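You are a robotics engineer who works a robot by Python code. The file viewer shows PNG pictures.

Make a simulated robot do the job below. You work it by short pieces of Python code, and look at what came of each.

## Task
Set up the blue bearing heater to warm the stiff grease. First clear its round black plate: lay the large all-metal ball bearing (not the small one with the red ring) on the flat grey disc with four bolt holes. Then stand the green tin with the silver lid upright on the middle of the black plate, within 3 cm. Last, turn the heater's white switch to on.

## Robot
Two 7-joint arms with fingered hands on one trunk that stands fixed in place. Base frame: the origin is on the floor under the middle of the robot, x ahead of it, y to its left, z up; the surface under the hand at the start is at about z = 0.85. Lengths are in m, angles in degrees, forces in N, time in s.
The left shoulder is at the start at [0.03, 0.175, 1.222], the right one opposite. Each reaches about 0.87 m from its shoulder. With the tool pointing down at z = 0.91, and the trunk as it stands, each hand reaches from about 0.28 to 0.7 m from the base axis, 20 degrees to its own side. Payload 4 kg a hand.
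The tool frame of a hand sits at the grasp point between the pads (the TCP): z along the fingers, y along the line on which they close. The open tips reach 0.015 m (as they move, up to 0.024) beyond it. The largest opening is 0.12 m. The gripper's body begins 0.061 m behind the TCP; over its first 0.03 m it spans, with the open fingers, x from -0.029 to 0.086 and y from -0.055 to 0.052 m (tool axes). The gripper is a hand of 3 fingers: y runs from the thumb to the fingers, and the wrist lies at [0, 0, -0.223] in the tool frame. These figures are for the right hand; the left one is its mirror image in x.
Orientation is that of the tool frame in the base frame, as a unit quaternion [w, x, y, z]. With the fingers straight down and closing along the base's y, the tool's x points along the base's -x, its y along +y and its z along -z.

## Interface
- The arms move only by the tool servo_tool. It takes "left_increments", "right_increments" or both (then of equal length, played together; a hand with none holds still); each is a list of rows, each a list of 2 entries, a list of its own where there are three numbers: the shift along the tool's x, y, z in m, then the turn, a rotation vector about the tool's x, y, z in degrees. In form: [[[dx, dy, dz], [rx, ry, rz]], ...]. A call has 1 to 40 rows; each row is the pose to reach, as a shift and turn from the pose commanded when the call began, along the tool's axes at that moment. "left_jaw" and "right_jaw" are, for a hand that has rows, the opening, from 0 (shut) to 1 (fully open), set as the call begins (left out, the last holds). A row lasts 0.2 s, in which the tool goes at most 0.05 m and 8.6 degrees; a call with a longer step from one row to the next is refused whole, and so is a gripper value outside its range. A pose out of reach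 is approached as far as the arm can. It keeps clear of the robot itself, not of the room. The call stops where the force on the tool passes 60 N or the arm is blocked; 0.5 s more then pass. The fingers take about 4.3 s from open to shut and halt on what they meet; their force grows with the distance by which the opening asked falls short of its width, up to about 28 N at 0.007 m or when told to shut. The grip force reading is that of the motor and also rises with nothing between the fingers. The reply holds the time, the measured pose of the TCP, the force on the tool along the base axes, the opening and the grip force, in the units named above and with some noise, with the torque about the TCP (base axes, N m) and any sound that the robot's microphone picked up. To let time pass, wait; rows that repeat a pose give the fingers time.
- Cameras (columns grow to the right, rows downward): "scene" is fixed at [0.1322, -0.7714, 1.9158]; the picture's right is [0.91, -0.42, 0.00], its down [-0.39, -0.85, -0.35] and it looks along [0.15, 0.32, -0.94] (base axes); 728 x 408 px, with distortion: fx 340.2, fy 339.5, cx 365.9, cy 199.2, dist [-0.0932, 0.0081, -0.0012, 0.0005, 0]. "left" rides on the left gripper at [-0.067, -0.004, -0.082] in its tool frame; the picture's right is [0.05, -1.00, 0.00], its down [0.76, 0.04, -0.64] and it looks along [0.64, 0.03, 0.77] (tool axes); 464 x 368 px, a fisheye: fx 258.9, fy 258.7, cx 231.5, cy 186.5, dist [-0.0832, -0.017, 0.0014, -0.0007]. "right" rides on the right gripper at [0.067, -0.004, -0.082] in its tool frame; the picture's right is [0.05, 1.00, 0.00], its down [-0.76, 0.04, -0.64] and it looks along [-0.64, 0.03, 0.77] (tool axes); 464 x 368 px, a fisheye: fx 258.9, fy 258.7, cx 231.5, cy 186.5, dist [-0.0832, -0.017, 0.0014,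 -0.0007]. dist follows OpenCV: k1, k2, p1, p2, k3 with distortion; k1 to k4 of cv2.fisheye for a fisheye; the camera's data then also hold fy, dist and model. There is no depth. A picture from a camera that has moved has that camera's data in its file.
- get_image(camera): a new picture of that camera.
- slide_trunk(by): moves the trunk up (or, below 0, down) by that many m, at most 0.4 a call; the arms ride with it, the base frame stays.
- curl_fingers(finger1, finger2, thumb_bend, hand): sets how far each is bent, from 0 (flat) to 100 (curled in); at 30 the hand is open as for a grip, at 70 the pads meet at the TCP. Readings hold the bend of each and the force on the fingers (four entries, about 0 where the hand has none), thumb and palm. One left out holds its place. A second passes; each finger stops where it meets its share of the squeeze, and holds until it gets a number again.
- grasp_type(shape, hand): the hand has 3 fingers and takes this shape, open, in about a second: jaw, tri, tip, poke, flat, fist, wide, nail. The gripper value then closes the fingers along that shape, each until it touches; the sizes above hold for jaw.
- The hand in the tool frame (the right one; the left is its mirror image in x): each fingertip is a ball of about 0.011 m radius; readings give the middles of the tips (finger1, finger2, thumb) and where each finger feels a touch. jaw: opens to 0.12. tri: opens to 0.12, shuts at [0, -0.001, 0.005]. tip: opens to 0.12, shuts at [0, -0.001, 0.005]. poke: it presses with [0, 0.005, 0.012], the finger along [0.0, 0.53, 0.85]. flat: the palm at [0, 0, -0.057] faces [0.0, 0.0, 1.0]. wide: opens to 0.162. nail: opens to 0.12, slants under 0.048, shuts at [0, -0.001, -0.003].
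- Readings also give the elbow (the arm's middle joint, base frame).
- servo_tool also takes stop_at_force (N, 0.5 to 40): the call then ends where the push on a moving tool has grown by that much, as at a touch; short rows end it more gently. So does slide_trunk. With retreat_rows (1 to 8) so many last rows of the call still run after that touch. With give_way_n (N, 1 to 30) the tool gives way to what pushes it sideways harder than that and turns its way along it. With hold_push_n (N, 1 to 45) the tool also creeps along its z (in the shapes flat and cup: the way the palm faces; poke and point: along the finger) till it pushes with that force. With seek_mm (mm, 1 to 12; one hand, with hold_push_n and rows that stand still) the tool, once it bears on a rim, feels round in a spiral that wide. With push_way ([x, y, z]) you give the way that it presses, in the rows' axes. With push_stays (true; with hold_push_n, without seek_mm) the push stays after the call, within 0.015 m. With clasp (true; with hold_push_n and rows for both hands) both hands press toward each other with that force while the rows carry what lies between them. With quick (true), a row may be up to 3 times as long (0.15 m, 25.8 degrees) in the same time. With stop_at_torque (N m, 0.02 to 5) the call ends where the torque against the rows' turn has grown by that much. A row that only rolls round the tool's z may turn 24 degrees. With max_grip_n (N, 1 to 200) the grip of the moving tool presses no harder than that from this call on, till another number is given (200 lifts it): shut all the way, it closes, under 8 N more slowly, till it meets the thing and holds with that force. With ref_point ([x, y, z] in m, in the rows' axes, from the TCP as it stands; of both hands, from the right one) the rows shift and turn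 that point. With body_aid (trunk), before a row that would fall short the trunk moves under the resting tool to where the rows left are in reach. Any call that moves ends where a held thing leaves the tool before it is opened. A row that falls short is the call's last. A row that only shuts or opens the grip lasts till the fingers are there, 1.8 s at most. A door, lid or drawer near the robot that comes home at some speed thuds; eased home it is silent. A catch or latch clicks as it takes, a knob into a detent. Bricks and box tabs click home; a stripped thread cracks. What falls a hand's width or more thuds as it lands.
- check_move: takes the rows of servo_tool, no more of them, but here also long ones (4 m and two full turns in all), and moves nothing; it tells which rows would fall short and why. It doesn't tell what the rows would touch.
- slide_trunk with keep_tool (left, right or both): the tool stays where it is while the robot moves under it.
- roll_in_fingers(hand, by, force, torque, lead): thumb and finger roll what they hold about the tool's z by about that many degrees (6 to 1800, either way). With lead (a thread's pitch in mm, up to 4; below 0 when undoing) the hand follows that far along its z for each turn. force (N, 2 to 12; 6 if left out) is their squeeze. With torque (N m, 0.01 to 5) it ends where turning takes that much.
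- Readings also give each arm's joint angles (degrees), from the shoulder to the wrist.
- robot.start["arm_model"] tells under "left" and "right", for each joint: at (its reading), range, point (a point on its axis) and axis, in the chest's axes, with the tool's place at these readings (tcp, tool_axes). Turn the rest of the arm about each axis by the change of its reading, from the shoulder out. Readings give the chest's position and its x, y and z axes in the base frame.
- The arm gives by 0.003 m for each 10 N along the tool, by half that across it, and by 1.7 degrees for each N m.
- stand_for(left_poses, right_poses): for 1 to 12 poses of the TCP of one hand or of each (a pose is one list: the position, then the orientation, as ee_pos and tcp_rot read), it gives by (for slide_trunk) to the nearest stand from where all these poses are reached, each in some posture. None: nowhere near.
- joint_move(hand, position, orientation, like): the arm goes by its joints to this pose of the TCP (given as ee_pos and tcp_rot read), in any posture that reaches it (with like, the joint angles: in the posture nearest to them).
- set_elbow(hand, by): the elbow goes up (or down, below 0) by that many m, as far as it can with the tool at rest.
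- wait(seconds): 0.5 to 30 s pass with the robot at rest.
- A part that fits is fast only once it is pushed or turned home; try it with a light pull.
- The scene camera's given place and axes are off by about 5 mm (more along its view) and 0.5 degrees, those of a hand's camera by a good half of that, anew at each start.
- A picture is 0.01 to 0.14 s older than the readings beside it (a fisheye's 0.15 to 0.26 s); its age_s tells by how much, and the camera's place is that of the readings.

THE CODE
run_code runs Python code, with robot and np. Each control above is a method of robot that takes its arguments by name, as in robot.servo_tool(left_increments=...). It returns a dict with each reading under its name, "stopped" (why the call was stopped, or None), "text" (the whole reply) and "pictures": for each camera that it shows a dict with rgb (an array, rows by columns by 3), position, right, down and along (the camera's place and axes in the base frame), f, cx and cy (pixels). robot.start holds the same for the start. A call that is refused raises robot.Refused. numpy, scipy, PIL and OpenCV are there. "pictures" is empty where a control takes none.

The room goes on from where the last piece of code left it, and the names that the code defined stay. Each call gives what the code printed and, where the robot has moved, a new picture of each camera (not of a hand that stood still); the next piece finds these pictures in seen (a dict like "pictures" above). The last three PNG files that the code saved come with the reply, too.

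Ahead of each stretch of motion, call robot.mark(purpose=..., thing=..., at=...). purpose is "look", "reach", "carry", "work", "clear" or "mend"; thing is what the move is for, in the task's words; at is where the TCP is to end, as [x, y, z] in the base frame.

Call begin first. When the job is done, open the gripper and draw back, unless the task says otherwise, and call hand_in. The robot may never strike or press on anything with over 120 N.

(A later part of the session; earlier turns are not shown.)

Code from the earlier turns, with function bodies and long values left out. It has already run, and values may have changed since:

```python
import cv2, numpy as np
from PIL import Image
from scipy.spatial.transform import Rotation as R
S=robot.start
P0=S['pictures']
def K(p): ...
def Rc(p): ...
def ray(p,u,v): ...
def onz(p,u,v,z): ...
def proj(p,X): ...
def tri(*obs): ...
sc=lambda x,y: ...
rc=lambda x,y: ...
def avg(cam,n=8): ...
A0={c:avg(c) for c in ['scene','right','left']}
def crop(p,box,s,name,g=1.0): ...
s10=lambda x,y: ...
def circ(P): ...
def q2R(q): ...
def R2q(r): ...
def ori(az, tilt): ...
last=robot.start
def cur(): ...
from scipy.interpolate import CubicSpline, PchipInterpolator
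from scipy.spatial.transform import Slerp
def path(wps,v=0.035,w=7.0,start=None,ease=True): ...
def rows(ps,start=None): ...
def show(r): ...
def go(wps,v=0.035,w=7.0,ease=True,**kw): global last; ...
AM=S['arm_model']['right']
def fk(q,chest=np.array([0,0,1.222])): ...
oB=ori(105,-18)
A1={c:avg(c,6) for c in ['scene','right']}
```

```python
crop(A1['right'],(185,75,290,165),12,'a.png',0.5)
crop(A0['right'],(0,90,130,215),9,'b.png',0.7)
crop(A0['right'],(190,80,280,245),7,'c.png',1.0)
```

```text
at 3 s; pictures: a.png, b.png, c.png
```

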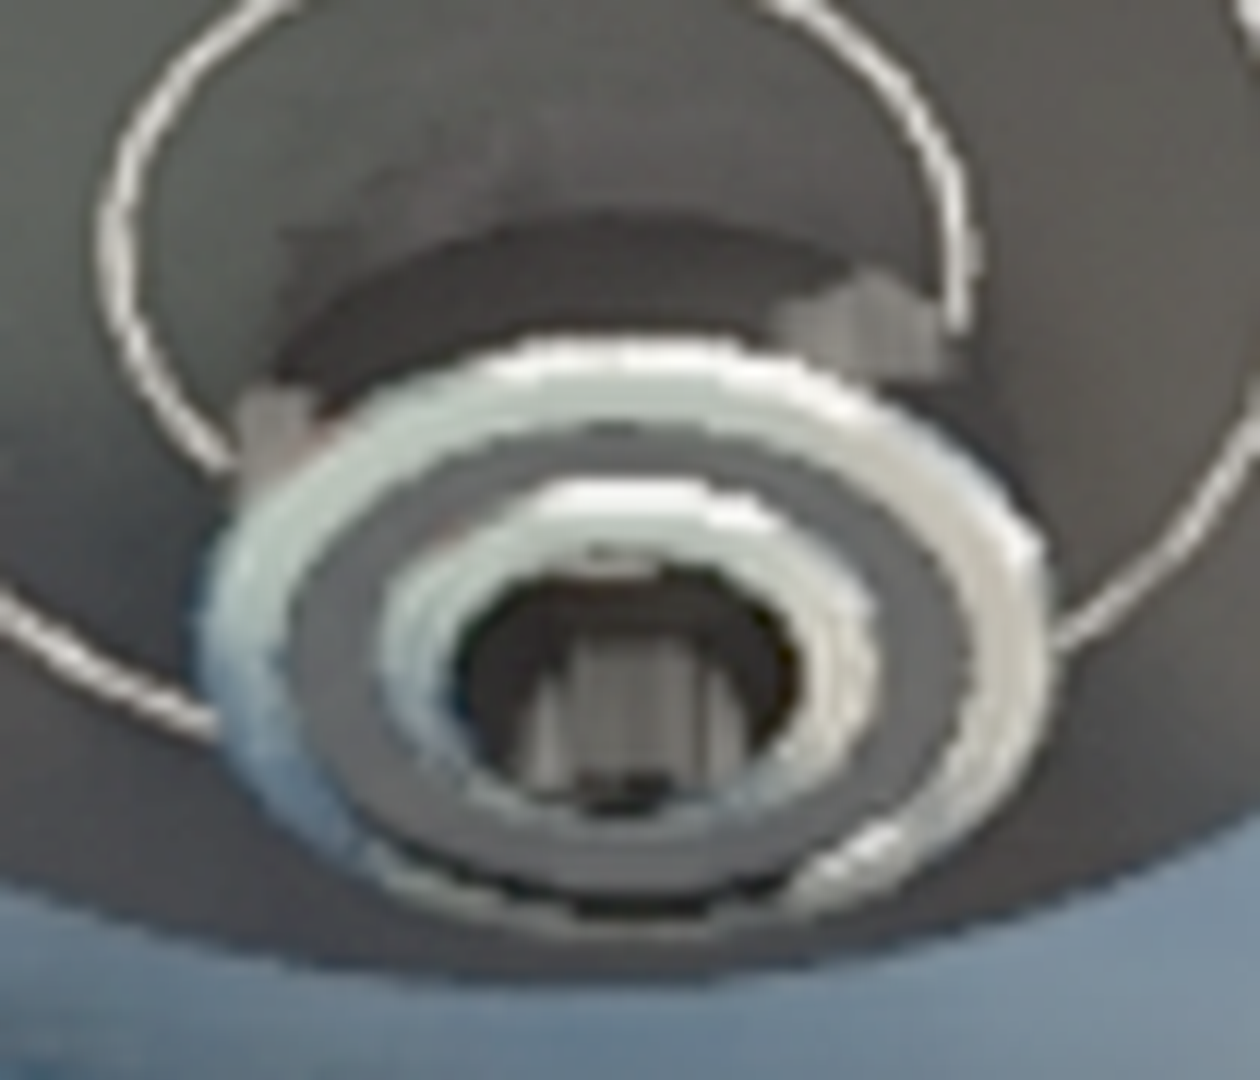

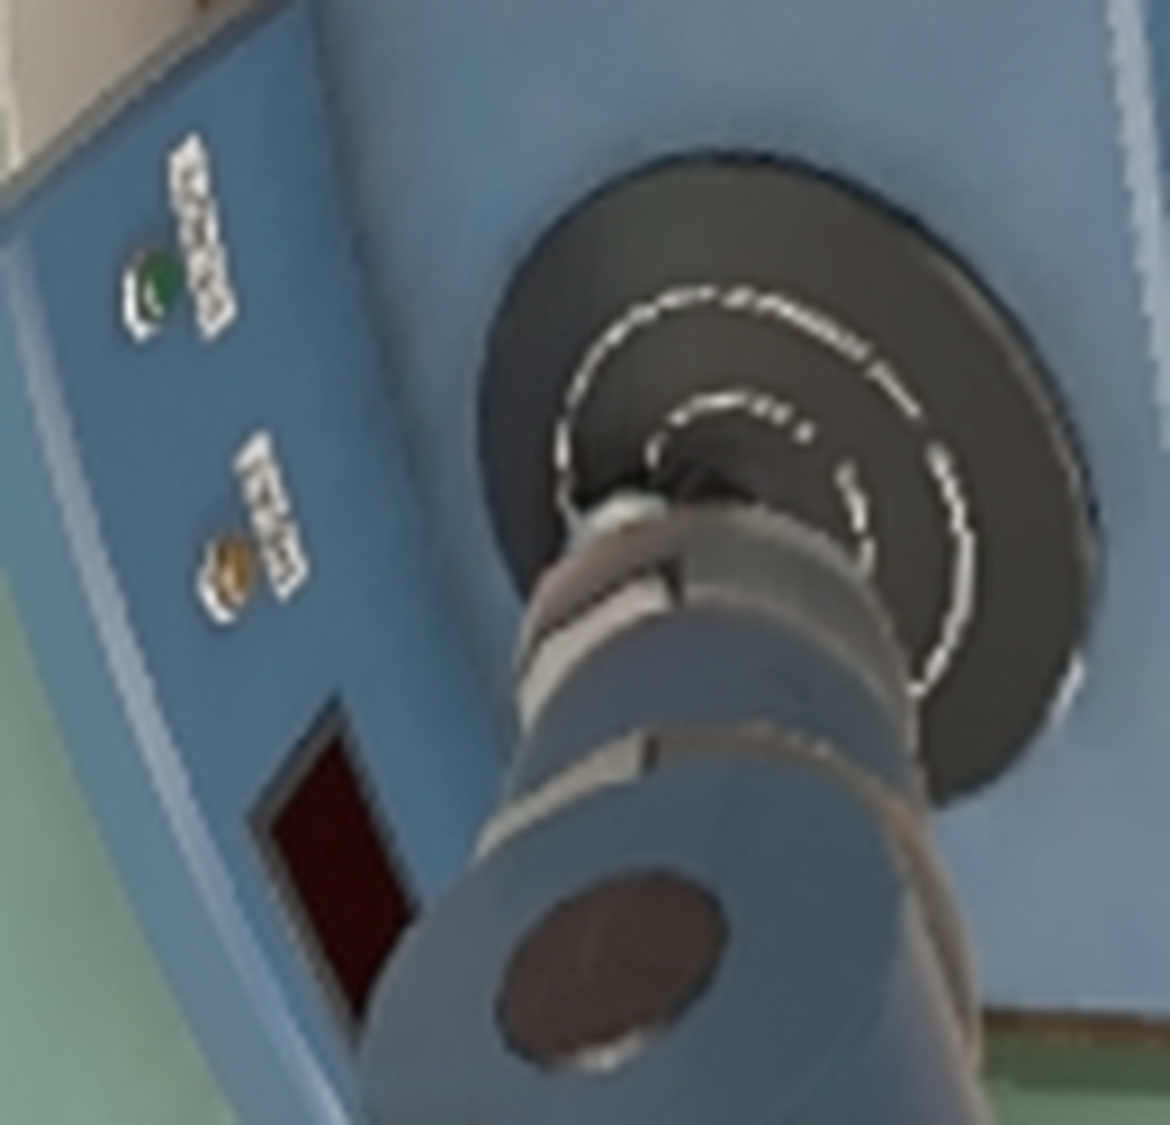

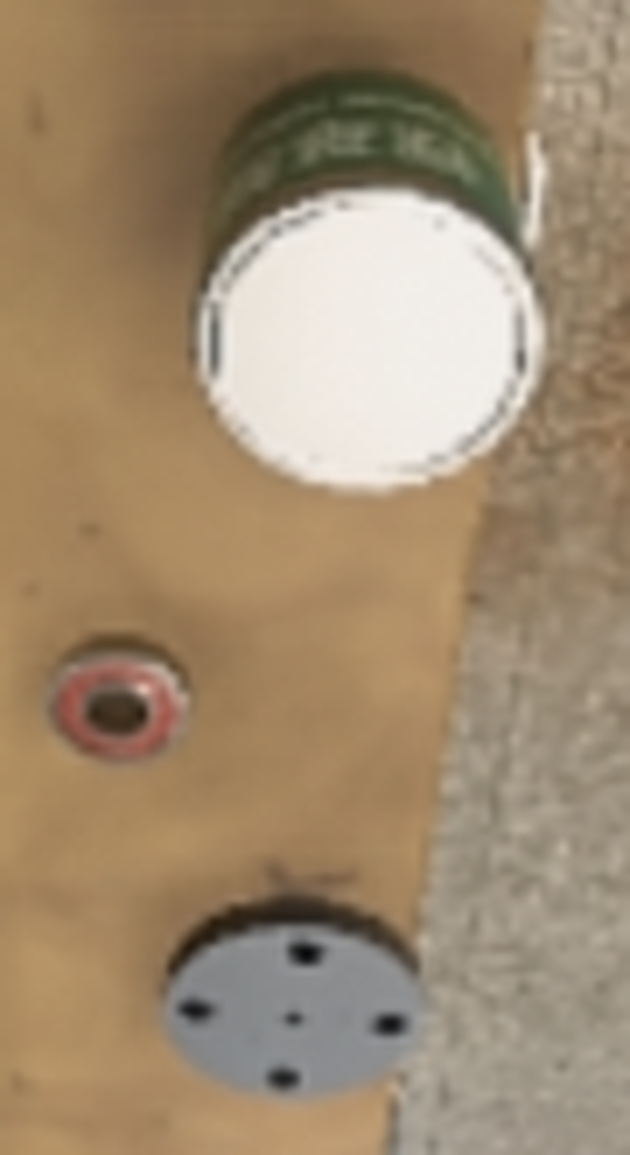

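```python
from scipy.optimize import least_squares
for D in (A0,A1,P0):
    for c in D: D[c]['cam']=c
def px(p,x0,y0,s): return lambda x,y:(p,x0+(x+.5)/s-.5,y0+(y+.5)/s-.5)
s5=px(A0['scene'],270,170,5); r4=px(A0['right'],0,0,4); r9=px(A0['right'],0,90,9); r7=px(A0['right'],190,80,7)
h3=px(A1['right'],0,0,3); h12=px(A1['right'],185,75,12); l5=px(A0['left'],384,20,5)
PT={'disc':[s5(817,180),r7(294,1019),l5(310,234)],'small':[s5(667,362),r7(118,708),l5(337,509)],'blue':[s5(178,548),r4(871,171)],
 'bolt':[s5(931,427),r4(659,892),h3(1326,253)],'mark':[s5(697,467),r4(712,691)],'spot':[s5(445,605),r4(681,407)],
 'amber':[s5(672,1076),r9(232,573),h3(472,655)],'red':[s5(349,709),r4(565,307),l5(327,941)],'green':[s5(437,666),r4(573,420),l5(358,875)],
 'h1':[s5(766,199),r7(305,952)],'h2':[s5(794,131),r7(389,1023)],'h3':[s5(868,160),r7(283,1078)],'h4':[s5(841,229),r7(195,1010)]}
CI={'ring2':([0.195,-0.83,0.96,0.055],[s10(*q) for q in [(213,750),(250,630),(320,560),(370,544),(480,552),(618,700),(225,830),(270,895),(380,965),(470,962)]]+[r9(*q) for q in [(562,440),(600,345),(690,293),(800,320),(900,393),(950,490),(964,570),(935,670)]]+[h3(*q) for q in [(498,270),(690,128),(883,272),(560,163),(820,166),(540,365),(850,362)]]+[h12(*q) for q in [(60,647),(180,715),(1090,630),(1220,490)]]),
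 'ring1':([0.195,-0.83,0.96,0.03],[s10(*q) for q in [(310,780),(320,692),(375,645),(455,643),(350,845)]]+[r9(*q) for q in [(655,447),(715,400),(803,430),(853,490),(867,555)]]+[h3(*q) for q in [(690,207)]]+[h12(*q) for q in [(113,240),(165,100),(265,5),(160,405),(790,5),(910,110),(962,260)]]),
 'btop':([0.21,-0.85,0.977,0.031],[s10(*q) for q in [(387,805),(631,805),(510,680),(510,929)]]+[h12(*q) for q in [(198,640),(1057,640),(625,337),(630,942),(335,420),(920,418),(300,835),(950,845)]]),
 'bore':([0.21,-0.85,0.977,0.0125],[s10(*q) for q in [(461,805),(559,805),(510,752),(510,857)]]+[h12(*q) for q in [(452,680),(803,680),(628,560),(628,812)]]),
 'tin':([0.162,-0.535,0.945,0.04],[s5(*q) for q in [(289,361),(430,361),(359,293),(359,430)]]+[r7(*q) for q in [(198,340),(543,340),(375,188),(365,490)]])}
def corr(p,e):
    q=dict(p);M=Rc(p);q['position']=p['position']+M@e[:3];M=M@R.from_rotvec(e[3:]).as_matrix()
    q['right'],q['down'],q['along']=M.T;return q
E={c:np.zeros(6) for c in ['scene','right','left']}
def bundle():
    global SOL
    cams=list(E);x0=[np.zeros(18)]+[tri(*v)[0] for v in PT.values()]+[np.array(v[0]) for v in CI.values()]
    x0=np.concatenate(x0)
    def pre(o): p=o[0];M=Rc(p);return p['cam'],p['position'],M,np.linalg.solve(M,ray(*o)[1]),p['f']
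    pt={k:[pre(o) for o in v] for k,v in PT.items()};ci={k:[pre(o) for o in v[1]] for k,v in CI.items()}
    def f(x,rep=False):
        e={c:x[6*i:6*i+6] for i,c in enumerate(cams)};Rr={c:R.from_rotvec(e[c][3:]).as_matrix() for c in cams}
        res=list(e['scene']/np.array([.004,.004,.007,.007,.007,.007]))+list(e['right']/np.array([.002,.002,.003,.004,.004,.004]))+list(e['left']/np.array([.002,.002,.003,.004,.004,.004]))
        i=18;sol={}
        for k,v in pt.items():
            X=x[i:i+3];i+=3;rr=[]
            for c,o,M,d,ff in v:
                o=o+M@e[c][:3];d=M@Rr[c]@d;u=(X-o)/np.linalg.norm(X-o);rr+=list(np.cross(u,d)*ff/0.5)
            res+=rr;sol[k]=X
            if rep:print(k,X.round(4),round(np.abs(rr).max()*.5,2))
        for k,v in ci.items():
            X=x[i:i+4];i+=4;rr=[]
            for c,o,M,d,ff in v:
                o=o+M@e[c][:3];d=M@Rr[c]@d;t=(X[2]-o[2])/d[2];Y=o+d*t;rr.append((np.linalg.norm(Y[:2]-X[:2])-X[3])/t*ff/0.8)
            res+=rr;sol[k]=X
            if rep:print(k,X.round(4),round(np.abs(rr).max()*.8,2))
        return sol if rep else np.array(res)
    s=least_squares(f,x0,x_scale=0.01,loss='soft_l1',f_scale=2)
    for i,c in enumerate(cams):E[c]=s.x[6*i:6*i+6];print(c,(E[c][:3]*1000).round(1),np.degrees(E[c][3:]).round(2))
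    SOL=f(s.x,True)
bundle()
C=lambda p:corr(p,E[p['cam']])
def cz(o,z): return onz(C(o[0]),o[1],o[2],z)
for z in [0.95,0.955,0.96,0.965]: print(z,[round(np.linalg.norm(cz(h12(*q),z)[:2]-SOL['btop'][:2]),4) for q in [(620,208),(400,265),(850,265)]])
```

```text
scene [ 1.6 -0.1  1.2] [-0.25  0.58  0.48]
right [0.2 2.5 2. ] [-0.44  0.05 -0.17]
left [-0.2  0.5  4.5] [-0.12 -0.17 -0.04]
disc [ 0.4959 -0.5376  0.868 ] 0.43
small [ 0.3505 -0.6038  0.8641] 0.26
blue [ 0.0305 -0.5868  0.8996] 0.02
bolt [ 0.4714 -0.7126  0.894 ] 0.25
mark [ 0.3377 -0.6712  0.8536] 0.53
spot [ 0.1605 -0.679   0.8514] 0.01
amber [ 0.1603 -0.9405  1.0342] 0.22
red [ 0.0852 -0.7137  0.9161] 0.16
green [ 0.1398 -0.7138  0.9155] 0.21
h1 [ 0.4572 -0.5355  0.8693] 0.11
h2 [ 0.4974 -0.5009  0.8674] 0.03
h3 [ 0.5315 -0.5399  0.869 ] 0.01
h4 [ 0.4911 -0.575   0.8703] 0.21
ring2 [ 0.1999 -0.8354  0.9621  0.0548] 0.64
ring1 [ 0.1997 -0.8357  0.9622  0.0299] 0.5
btop [ 0.2138 -0.8564  0.978   0.0313] 0.51
bore [ 0.2138 -0.8565  0.9803  0.0129] 0.42
tin [ 0.1721 -0.5376  0.94    0.0412] 0.21
0.95 [np.float64(0.0212), np.float64(0.0234), np.float64(0.0229)]
0.955 [np.float64(0.025), np.float64(0.0259), np.float64(0.0255)]
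0.96 [np.float64(0.0288), np.float64(0.0287), np.float64(0.0285)]
0.965 [np.float64(0.0326), np.float64(0.0317), np.float64(0.0317)]
at 3 s; pictures: none, as the robot has not moved
```

```python
def ori2(az,laz,lean):
    a=np.radians(laz);return R.from_rotvec(np.radians(lean)*np.array([-np.sin(a),np.cos(a),0]))*ori(az,0)
oB=ori2(95,105,18)
pB=np.array([0.2138,-0.8565,0])-oB.apply([0,-0.001,0.005]);pB[2]=0.9835
for t in [(0.015,0.039,0.005),(-0.015,0.039,0.005),(0,-0.043,0.004)]: print((pB+oB.apply(t)).round(4))
w=[(pB+[-0.002,0.008,0.045],oB),(pB+[0,0,0.02],oB)]
ck=robot.check_move(right_increments=rows(path(w+[(pB-[0,0,0.004],oB)],v=0.025)))['text'];print(ck)
if 'every row' in ck:
    robot.mark(purpose='reach',thing='large all-metal ball bearing',at=pB.round(4).tolist())
    go(w,v=0.025,right_jaw=0.68)
    A2={c:avg(c,6) for c in ['scene','right']}
    for c in A2:A2[c]['cam']=c
def draw(p,things,box,s,name,g=0.6):
    a=(255*(p['rgb']/255.)**g).astype(np.uint8)
    im=Image.fromarray(a).crop(box); im=np.array(im.resize((im.width*s,im.height*s),Image.LANCZOS))
    for X in things:
        for u,v in proj(C(p),X): cv2.circle(im,(int((u-box[0]+.5)*s),int((v-box[1]+.5)*s)),2,(255,0,0),-1)
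    Image.fromarray(im).save(name)
def ring(c,n=40): a=np.linspace(0,2*np.pi,n,endpoint=False);return np.c_[c[0]+c[3]*np.cos(a),c[1]+c[3]*np.sin(a),np.full(n,c[2])]
draw(A2['right'],[ring(SOL[k]) for k in['ring1','ring2','btop']]+[cur()[0]+cur()[1].apply(last['right_fingertips'])],(0,0,464,368),3,'a.png')
```

```text
[ 0.2524 -0.8384  0.9763]
[ 0.2547 -0.8669  0.9854]
[ 0.172  -0.8602  0.9774]
every row is in reach
right fingertips at the last pose, as now bent (base frame): [[0.272, -0.835, 0.972], [0.275, -0.863, 0.981], [0.156, -0.861, 0.971]]
{'stopped': None, 'time_s': 5.0, 'ee_pos': [0.2148, -0.8548, 1.0036], 'tcp_rot': [0.132, 0.666, 0.729, -0.082], 'ft_force': [-0.1, 0.3, -0.2], 'torque': [0.0, 0.01, 0.0], 'grip_width': 0.0832, 'grasp_force': 0.1, 'shape': 'jaw', 'bend': [43.0, 43.0, 42.0], 'finger forces': [0.1, 0.0, 0.0, 0.0, 0.0, 0.0], 'fingertips': [[0.0149, 0.0509, 0.0047], [-0.0154, 0.051, 0.0045], [0.0, -0.0531, 0.0034]], 'joint angles': [-92.8, -62.4, -123.6, 31.1, -62.1, 63.3, -65.3], 'elbow': [0.0765, -0.5046, 1.2452], 'chest position': [-0.0003, 0.0003, 1.2219]}
at 5 s; pictures: scene, right, a.png
```

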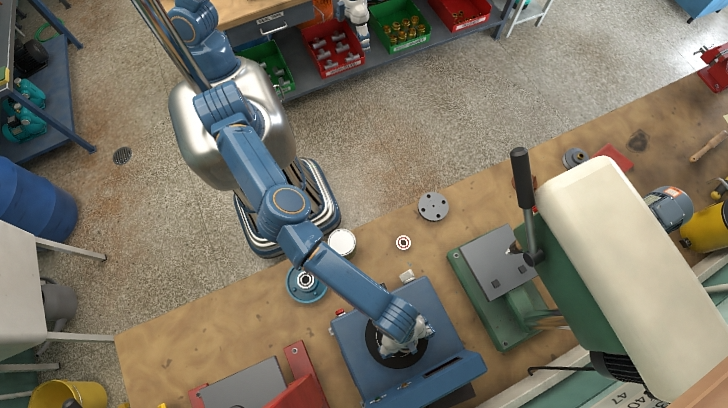

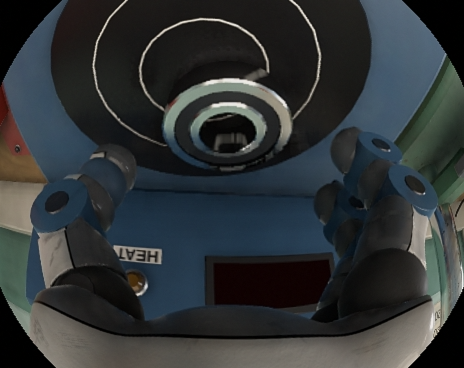

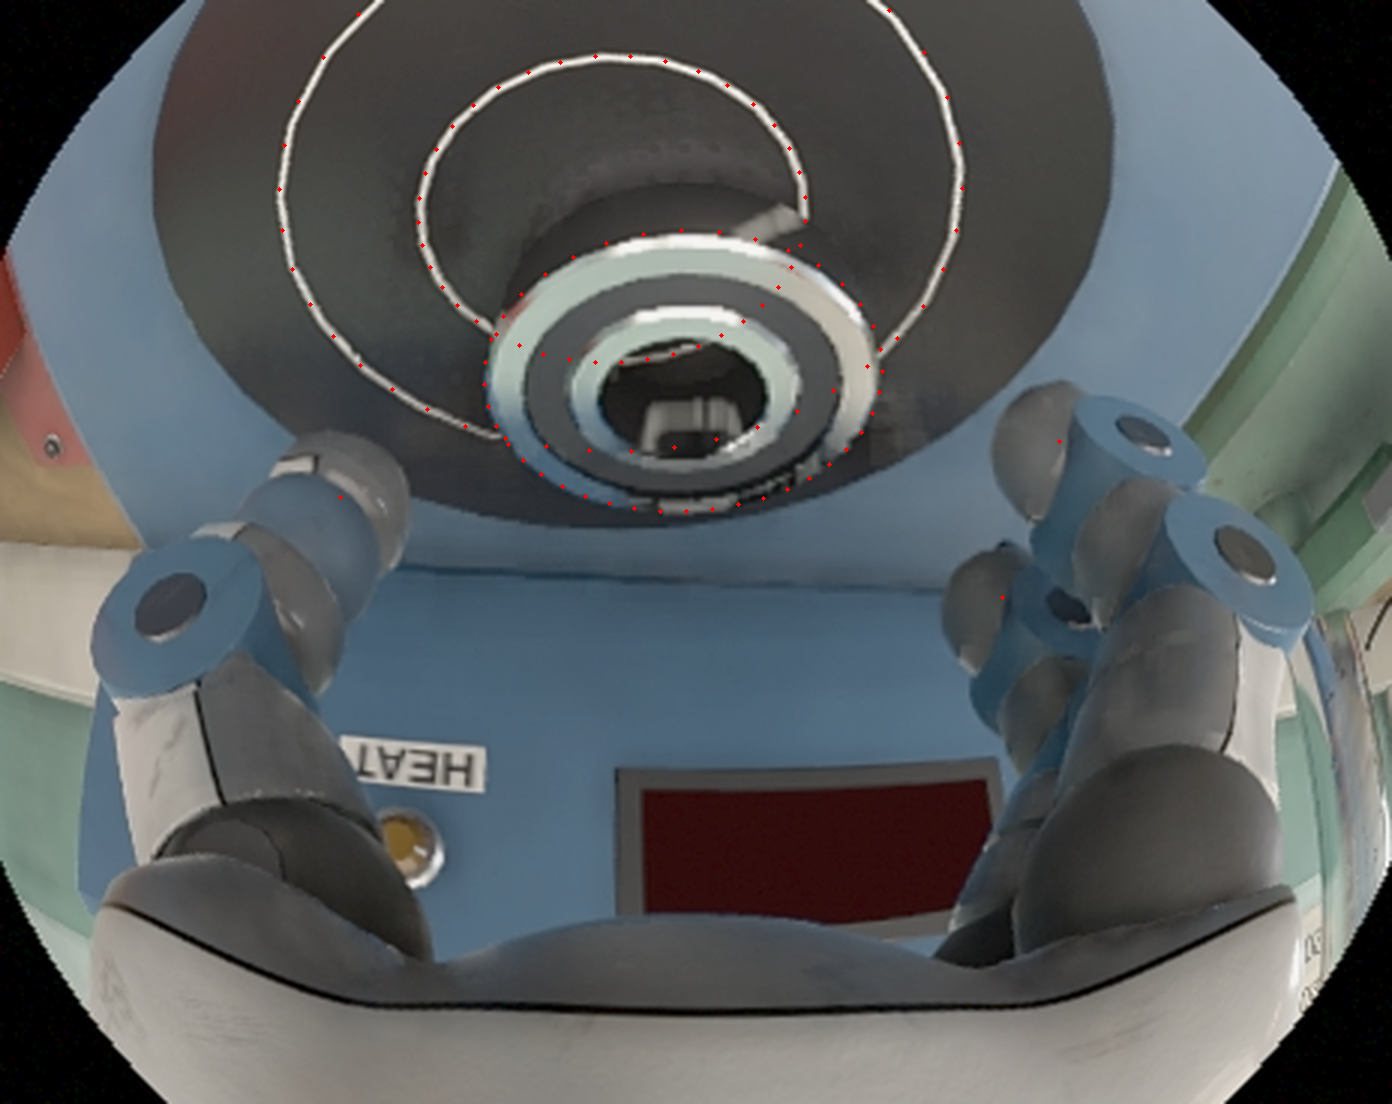

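```python
pB[2]=0.9822
go([(pB,oB)],v=0.006,stop_at_force=4)
def hold(n=1,**kw):
    global last
    last=robot.servo_tool(right_increments=[[[0,0,0],[0,0,0]]]*n,**kw);show(last);return last
hold(2,right_jaw=0.0,max_grip_n=14)
print(last['text'])
A3={c:avg(c,4) for c in ['right']}
for c in A3:A3[c]['cam']=c
draw(A3['right'],[ring(SOL[k]) for k in['ring2','btop']]+[cur()[0]+cur()[1].apply(last['right_fingertips'])],(0,0,464,368),3,'a.png')
```

```text
{'stopped': None, 'time_s': 6.5, 'ee_pos': [0.2152, -0.852, 0.9814], 'tcp_rot': [0.132, 0.666, 0.729, -0.082], 'ft_force': [0.2, -1.0, 0.0], 'torque': [0.04, 0.0, 0.0], 'grip_width': 0.0832, 'grasp_force': 0.1, 'shape': 'jaw', 'bend': [43.0, 43.0, 42.0], 'finger forces': [0.0, 0.0, 0.1, 0.0, 0.0, 0.0], 'fingertips': [[0.0149, 0.0509, 0.0047], [-0.0154, 0.051, 0.0045], [0.0, -0.0531, 0.0034]], 'joint angles': [-93.2, -64.6, -123.9, 30.5, -62.9, 61.5, -65.1], 'elbow': [0.075, -0.5057, 1.2358], 'chest position': [0.0, 0.0002, 1.2219]}
{'stopped': None, 'time_s': 9.2, 'ee_pos': [0.2148, -0.8522, 0.9817], 'tcp_rot': [0.133, 0.666, 0.73, -0.08], 'ft_force': [1.1, 0.6, 0.8], 'mean force': [0.25, 0.1, 0.21], 'torque': [-0.02, -0.12, -0.05], 'grip_width': 0.0512, 'grasp_force': 10.8, 'shape': 'jaw', 'bend': [54.0, 57.0, 50.0], 'finger forces': [4.6, 3.2, 0.0, 0.0, 6.9, 0.0], 'fingertips': [[0.016, 0.0339, 0.0054], [-0.0163, 0.031, 0.0051], [0.0006, -0.0419, 0.0025]], 'touch': [[0.0133, 0.0259, 0.0052], [-0.0121, 0.025, 0.0103], [-0.0006, -0.032, 0.0054]], 'joint angles': [-93.1, -64.7, -123.9, 30.4, -62.8, 61.4, -65.2], 'elbow': [0.075, -0.5057, 1.2358], 'chest position': [-0.0002, 0.0004, 1.2219]}
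time_s: 9.2
left_ee_pos: [0.4452, -0.0519, 1.1934]
left_tcp_rot: [0.0, 0.001, 1.0, 0.0]
left_ft_force: [0.1, -0.6, -0.6]
left_mean force: [-0.03, -0.01, 0.05]
left_torque: [-0.01, 0.02, 0.0]
left_grip_width: 0.1201
left_grasp_force: 0.2
left_shape: jaw
left_bend: [30.0, 30.0, 30.0]
left_finger forces: [0.1, 0.1, 0.0, 0.0, 0.1, 0.0]
left_fingertips: [[-0.0153, 0.0707, 0.0053], [0.0154, 0.0714, 0.0049], [-0.0003, -0.0721, 0.0029]]
left_joint angles: [-36.1, 36.2, -3.0, 87.9, -16.0, 68.1, 131.1]
left_elbow: [0.2123, 0.1389, 1.4998]
right_ee_pos: [0.2148, -0.8522, 0.9817]
right_tcp_rot: [0.133, 0.666, 0.73, -0.08]
right_ft_force: [1.1, 0.6, 0.8]
right_mean force: [0.25, 0.1, 0.21]
right_torque: [-0.02, -0.12, -0.05]
right_grip_width: 0.0512
right_grasp_force: 10.8
right_shape: jaw
right_bend: [54.0, 57.0, 50.0]
right_finger forces: [4.6, 3.2, 0.0, 0.0, 6.9, 0.0]
right_fingertips: [[0.016, 0.0339, 0.0054], [-0.0163, 0.031, 0.0051], [0.0006, -0.0419, 0.0025]]
right_touch: [[0.0133, 0.0259, 0.0052], [-0.0121, 0.025, 0.0103], [-0.0006, -0.032, 0.0054]]
right_joint angles: [-93.1, -64.7, -123.9, 30.4, -62.8, 61.4, -65.2]
right_elbow: [0.075, -0.5057, 1.2358]
right joints allow a turn about the tool's z of: [240.0, -110.0]
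trunk travel left (down, up): [-0.284, 0.256]
chest position: [-0.0002, 0.0004, 1.2219]
chest axes: [[1.0, 0.0, -0.0003], [0.0, 1.0, 0.0], [0.0003, 0.0, 1.0]]
at 9 s; pictures: scene, right, a.png
```

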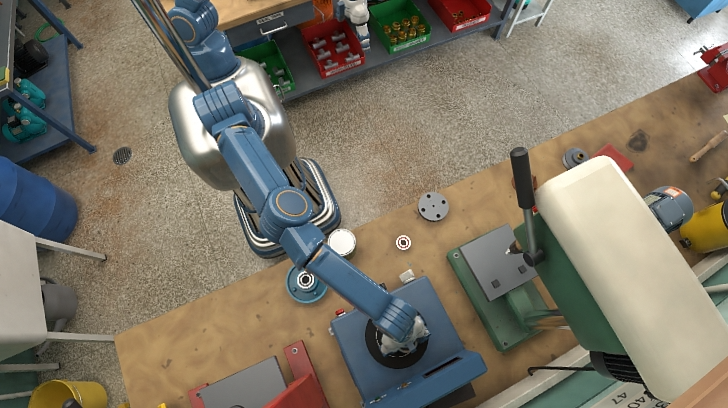

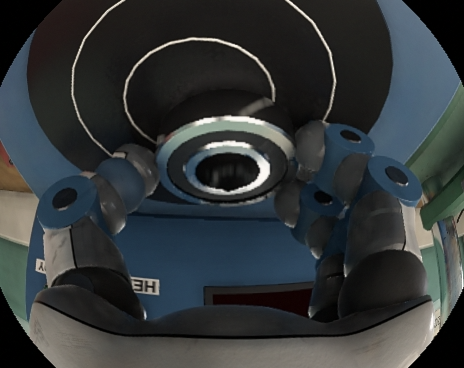

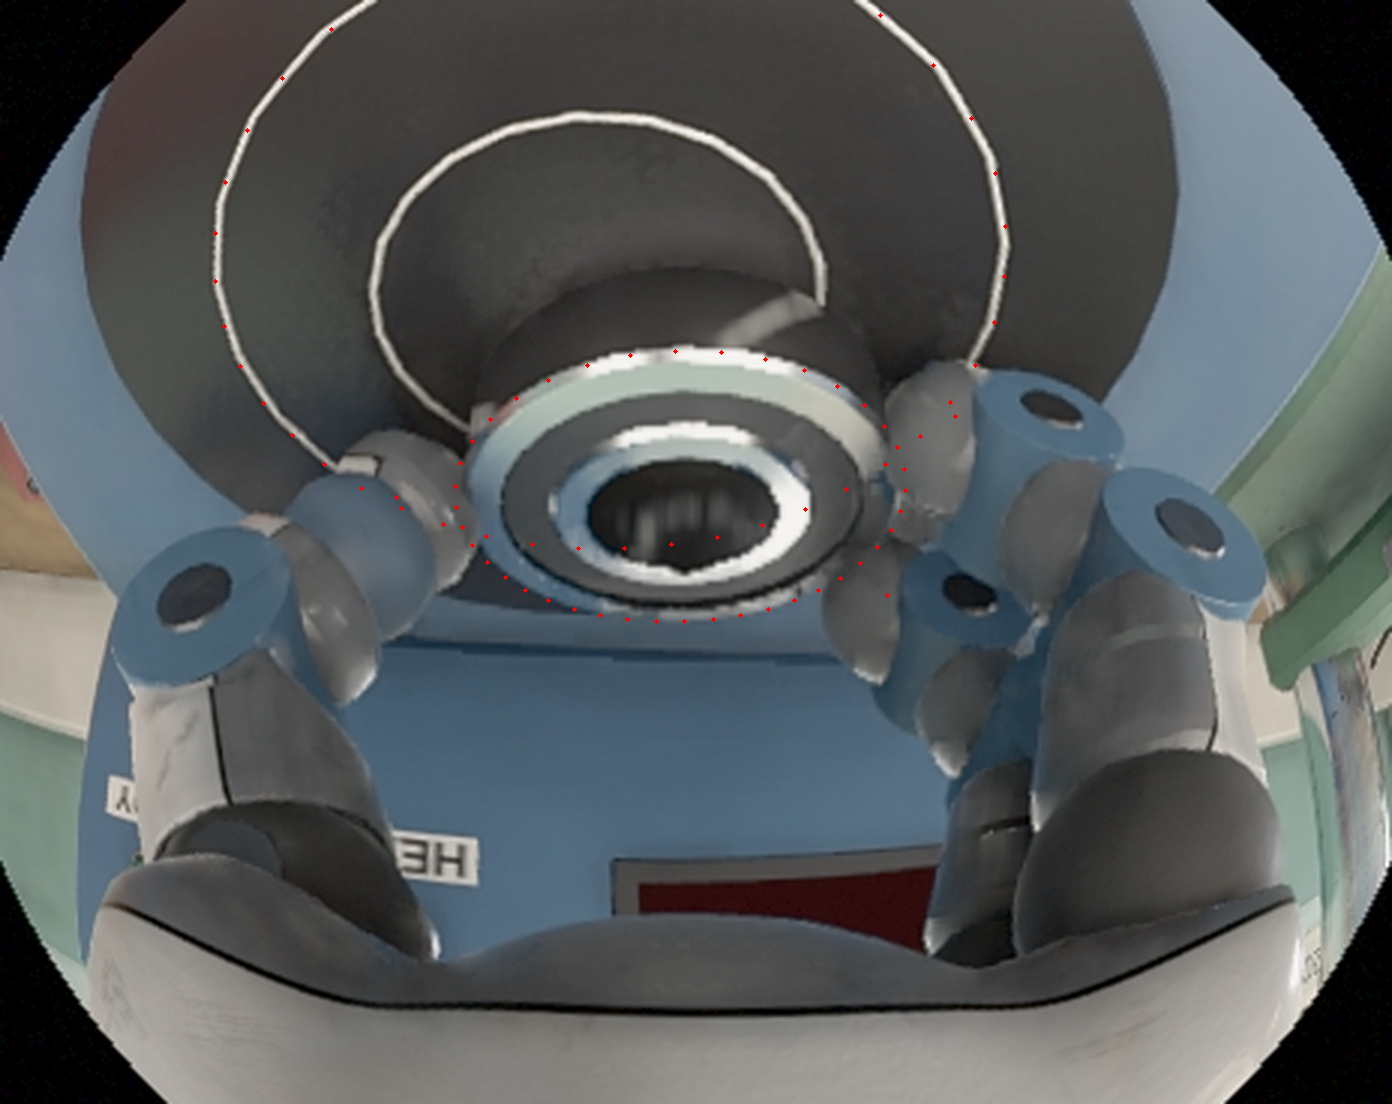

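```python
gp,gr=cur()
bT=gr.inv().apply(np.array([0.2135,-0.8555,0.962])-gp)   # bearing bottom centre in tool frame
oD=R.from_euler('z',-35,degrees=True)*oB
disc=np.array([0.4948,-0.5378,0.868])
pD=disc-oD.apply(bT)
robot.mark(purpose='carry',thing='large all-metal ball bearing',at=pD.round(4).tolist())
go([(gp+[0,0.001,0.012],oB),(gp+[0.002,0.012,0.035],oB)],v=0.012)
print(last['text'].split('right_ee_pos')[1])
A4={c:avg(c,4) for c in ['right']}
for c in A4:A4[c]['cam']=c
b=cur()[0]+cur()[1].apply(bT)
draw(A4['right'],[ring(SOL['ring2']),ring([b[0],b[1],b[2]+0.016,0.031])],(0,0,464,368),3,'a.png')
```

```text
{'stopped': None, 'time_s': 10.7, 'ee_pos': [0.2162, -0.8407, 1.0156], 'tcp_rot': [0.132, 0.668, 0.727, -0.089], 'ft_force': [-0.1, -0.3, -3.5], 'torque': [0.0, 0.02, 0.02], 'grip_width': 0.0489, 'grasp_force': 14.2, 'shape': 'jaw', 'bend': [54.0, 57.0, 51.0], 'finger forces': [7.9, 4.7, 0.0, 0.0, 11.3, 0.0], 'fingertips': [[0.0173, 0.0342, 0.0047], [-0.0148, 0.0297, 0.0055], [0.0001, -0.0397, 0.0027]], 'touch': [[0.0142, 0.0264, 0.0048], [-0.009, 0.0267, 0.0164], [-0.0008, -0.0308, 0.0035]], 'joint angles': [-88.5, -57.4, -123.7, 43.3, -63.2, 60.3, -57.7], 'elbow': [0.0519, -0.5029, 1.2735], 'chest position': [0.0, -0.0001, 1.2219]}
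: [0.2162, -0.8407, 1.0156]
right_tcp_rot: [0.132, 0.668, 0.727, -0.089]
right_ft_force: [-0.1, -0.3, -3.5]
right_torque: [0.0, 0.02, 0.02]
right_grip_width: 0.0489
right_grasp_force: 14.2
right_shape: jaw
right_bend: [54.0, 57.0, 51.0]
right_finger forces: [7.9, 4.7, 0.0, 0.0, 11.3, 0.0]
right_fingertips: [[0.0173, 0.0342, 0.0047], [-0.0148, 0.0297, 0.0055], [0.0001, -0.0397, 0.0027]]
right_touch: [[0.0142, 0.0264, 0.0048], [-0.009, 0.0267, 0.0164], [-0.0008, -0.0308, 0.0035]]
right_joint angles: [-88.5, -57.4, -123.7, 43.3, -63.2, 60.3, -57.7]
right_elbow: [0.0519, -0.5029, 1.2735]
right joints allow a turn about the tool's z of: [230.0, -110.0]
trunk travel left (down, up): [-0.284, 0.256]
chest position: [0.0, -0.0001, 1.2219]
chest axes: [[1.0, 0.0, -0.0004], [0.0, 1.0, 0.0004], [0.0004, -0.0004, 1.0]]
at 11 s; pictures: scene, right, a.png
```

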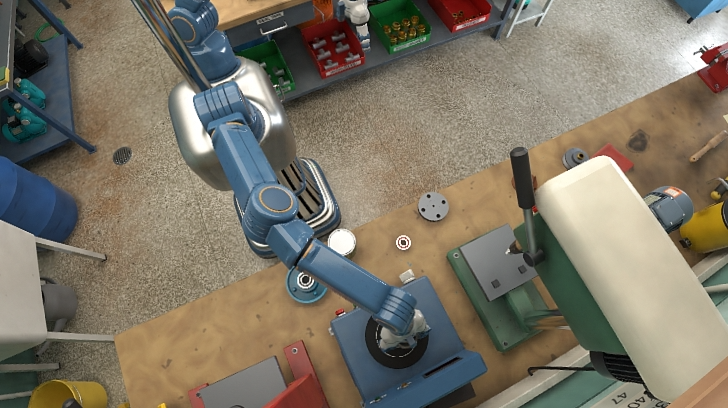

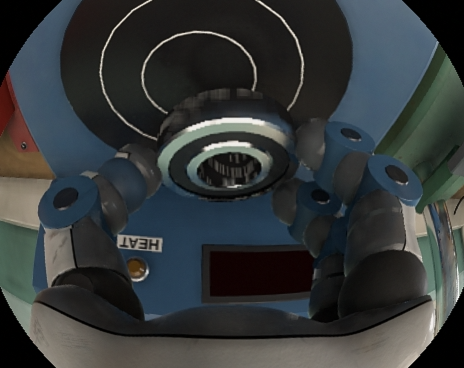

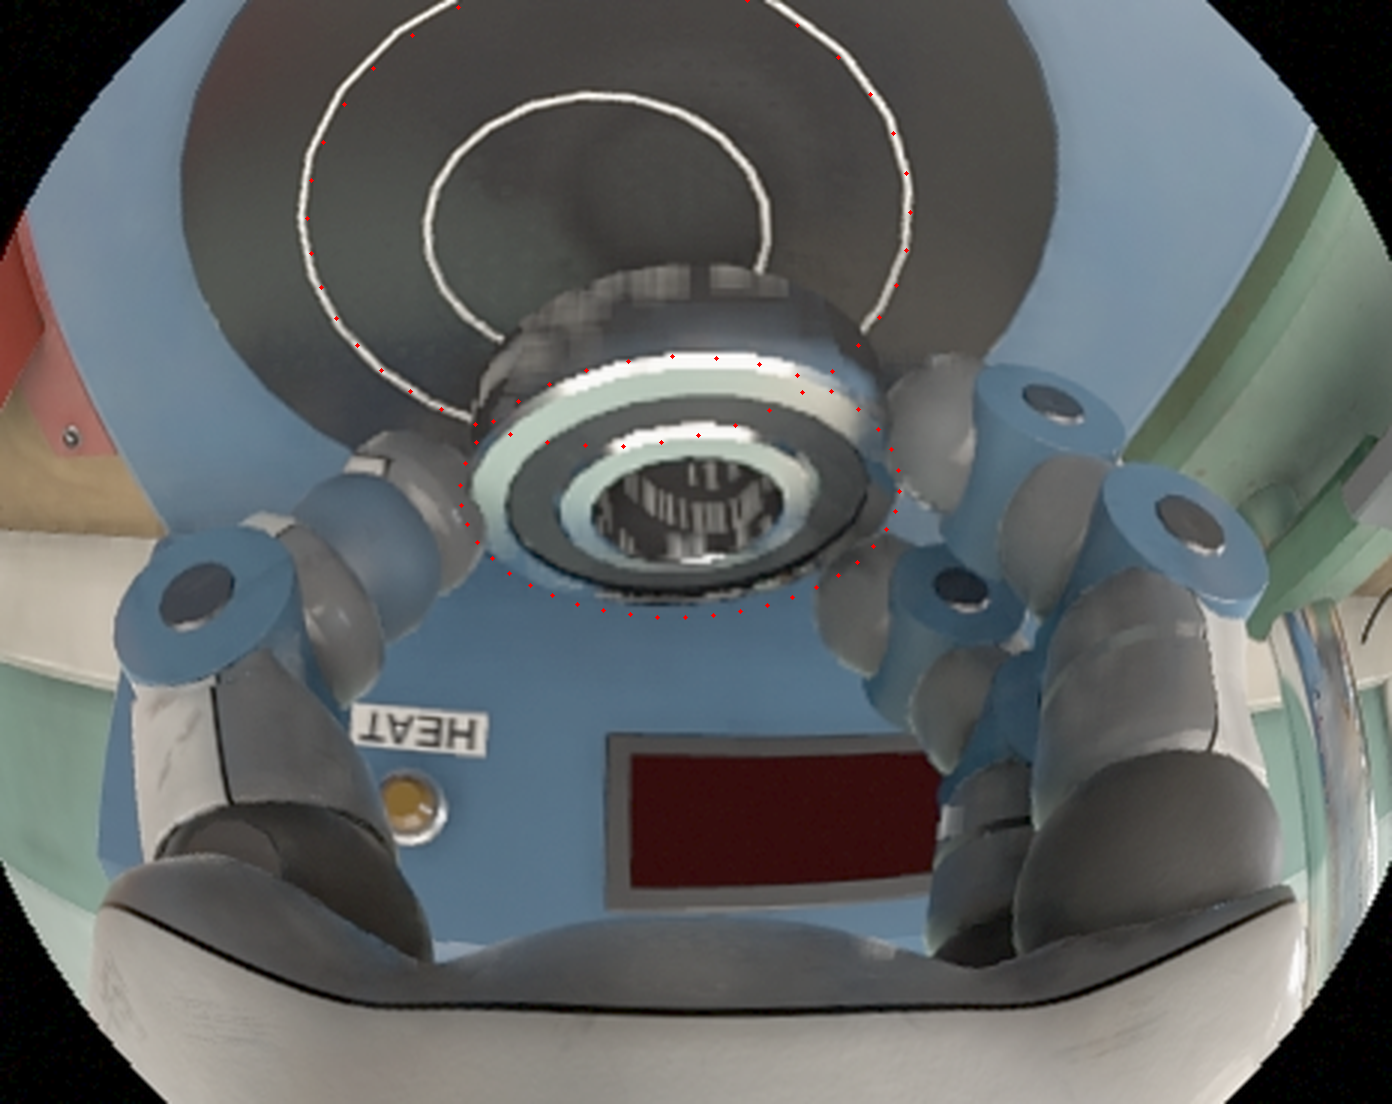

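```python
A5={c:avg(c,4) for c in ['right']};A5['right']['cam']='right'
draw(A5['right'],[],(140,70,320,220),7,'a.png')
d=np.abs(A5['right']['rgb'].astype(int)-A4['right']['rgb'].astype(int))[90:200,160:300];print(d.mean(),d.max())
print(pD)
w=[((0.30,-0.71,1.02),R.from_euler('z',-12,degrees=True)*oB),((0.44,-0.572,0.965),R.from_euler('z',-30,degrees=True)*oB),(pD+[0,0,0.022],oD)]
print(robot.check_move(right_increments=rows(path(w+[(pD,oD)],v=0.03)))['text'])
```

```text
4.332662337662338 16
[ 0.49791972 -0.53585823  0.88767656]
every row is in reach
right fingertips at the last pose, as now bent (base frame): [[0.536, -0.541, 0.88], [0.517, -0.565, 0.89], [0.463, -0.518, 0.884]]
at 11 s; pictures: scene, a.png
```

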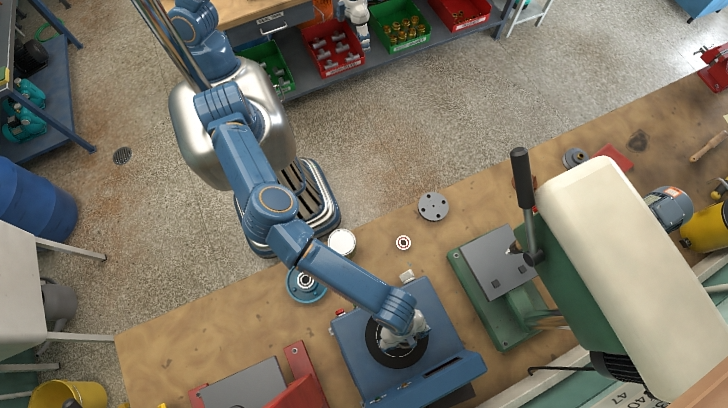

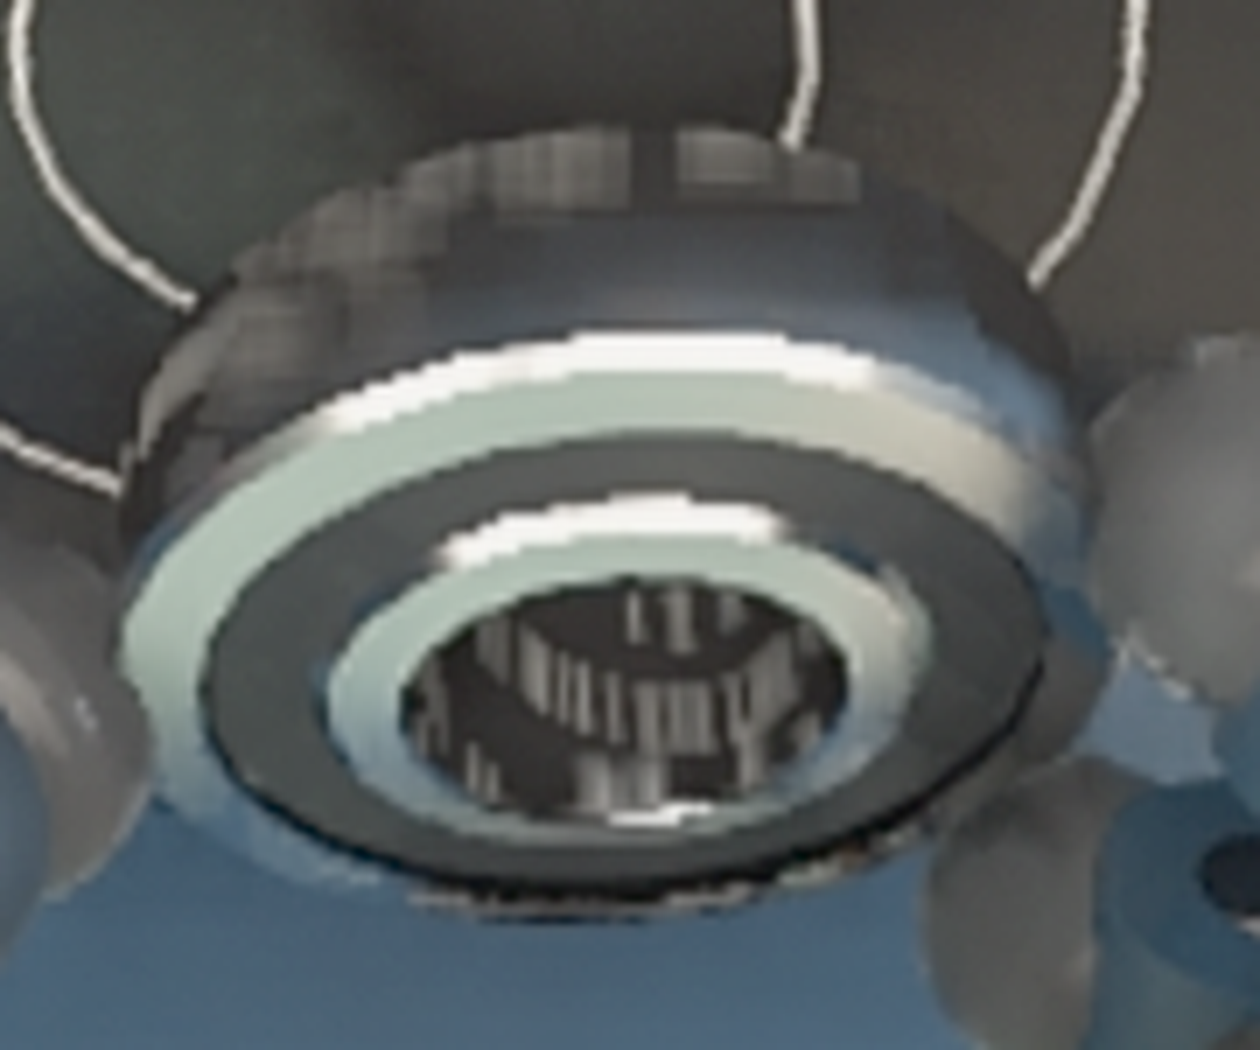

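```python
def fit3(obs,r,c0):
    rs=[ray(C(o[0]),o[1],o[2]) for o in obs]
    def f(x):
        n=np.array([x[3],x[4],1]);n/=np.linalg.norm(n)
        return [np.linalg.norm(o+d*((x[:3]-o)@n)/(d@n)-x[:3])-r for o,d in rs]
    s=least_squares(f,np.r_[c0,0,0],x_scale=[.01,.01,.01,.1,.1],gtol=1e-14);return s.x,np.abs(s.fun).max()
a3=px(A3['right'],0,0,3)
cc=circ([cz(a3(*q),0.979) for q in [(501,505),(863,500),(680,393),(680,608)]]);print(cc)
a5=px(A5['right'],140,70,7)
x,e=fit3([a5(*q) for q in [(197,690),(1048,630),(655,429),(600,897),(300,545),(460,460),(860,462),(985,535),(290,815),(430,877),(800,853),(960,770)]],cc[1]/2,b+[0,0,.017])
print(x.round(4),e,np.degrees(np.arctan(np.hypot(*x[3:]))),b)
```

```text
(array([ 0.214 , -0.8558]), np.float64(0.05))
[ 0.2157 -0.8435  1.0116  0.0624 -0.0351] 0.0008329256370063175 4.0951768806416835 [ 0.21462525 -0.84421758  0.99595778]
at 11 s; pictures: none, as the robot has not moved
```

```python
n=np.array([x[3],x[4],1]);n/=np.linalg.norm(n)
p,r=cur();bT=r.inv().apply(x[:3]-0.017*n-p)
lev=R.from_rotvec(np.cross(n,[0,0,1]))*r
Z=lambda a:R.from_euler('z',a,degrees=True)
oD=Z(-35)*lev;pD=disc-oD.apply(bT);print(pD)
robot.mark(purpose='carry',thing='large all-metal ball bearing',at=pD.round(4).tolist())
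w=[((0.30,-0.71,1.02),Z(-12)*lev),((0.44,-0.572,0.968),Z(-30)*lev),(pD+[0,0,0.018],oD)]
go(w,v=0.032)
A6={c:avg(c,6) for c in ['scene','right']}
for c in A6:A6[c]['cam']=c
b=cur()[0]+cur()[1].apply(bT)
draw(A6['right'],[ring([*disc,0.05]),ring([b[0],b[1],b[2]+0.017,0.025])]+[SOL[k] for k in ['h1','h2','h3','h4','small','bolt']],(0,0,464,368),3,'a.png',0.8)
draw(A6['scene'],[],(390,160,480,250),8,'b.png',0.9)
```

```text
[ 0.49670868 -0.53554814  0.88890267]
{'stopped': None, 'time_s': 14.9, 'ee_pos': [0.4954, -0.5359, 0.9083], 'tcp_rot': [0.133, 0.854, 0.487, -0.124], 'ft_force': [-0.8, 0.4, -3.8], 'torque': [-0.01, 0.0, 0.02], 'grip_width': 0.0492, 'grasp_force': 13.9, 'shape': 'jaw', 'bend': [54.0, 57.0, 51.0], 'finger forces': [9.0, 5.1, 0.0, 0.0, 12.2, 0.1], 'fingertips': [[0.0144, 0.0341, 0.0045], [-0.0156, 0.0289, 0.0049], [0.0001, -0.0397, 0.0027]], 'touch': [[0.0136, 0.027, 0.0049], [-0.0103, 0.0274, 0.0163], [-0.0013, -0.031, 0.0052]], 'joint angles': [-121.3, -70.6, -123.7, 68.3, -99.4, 76.9, 41.8], 'elbow': [0.2219, -0.4481, 1.2207], 'chest position': [0.0002, -0.0, 1.2221]}
at 15 s; pictures: scene, right, a.png, b.png
```

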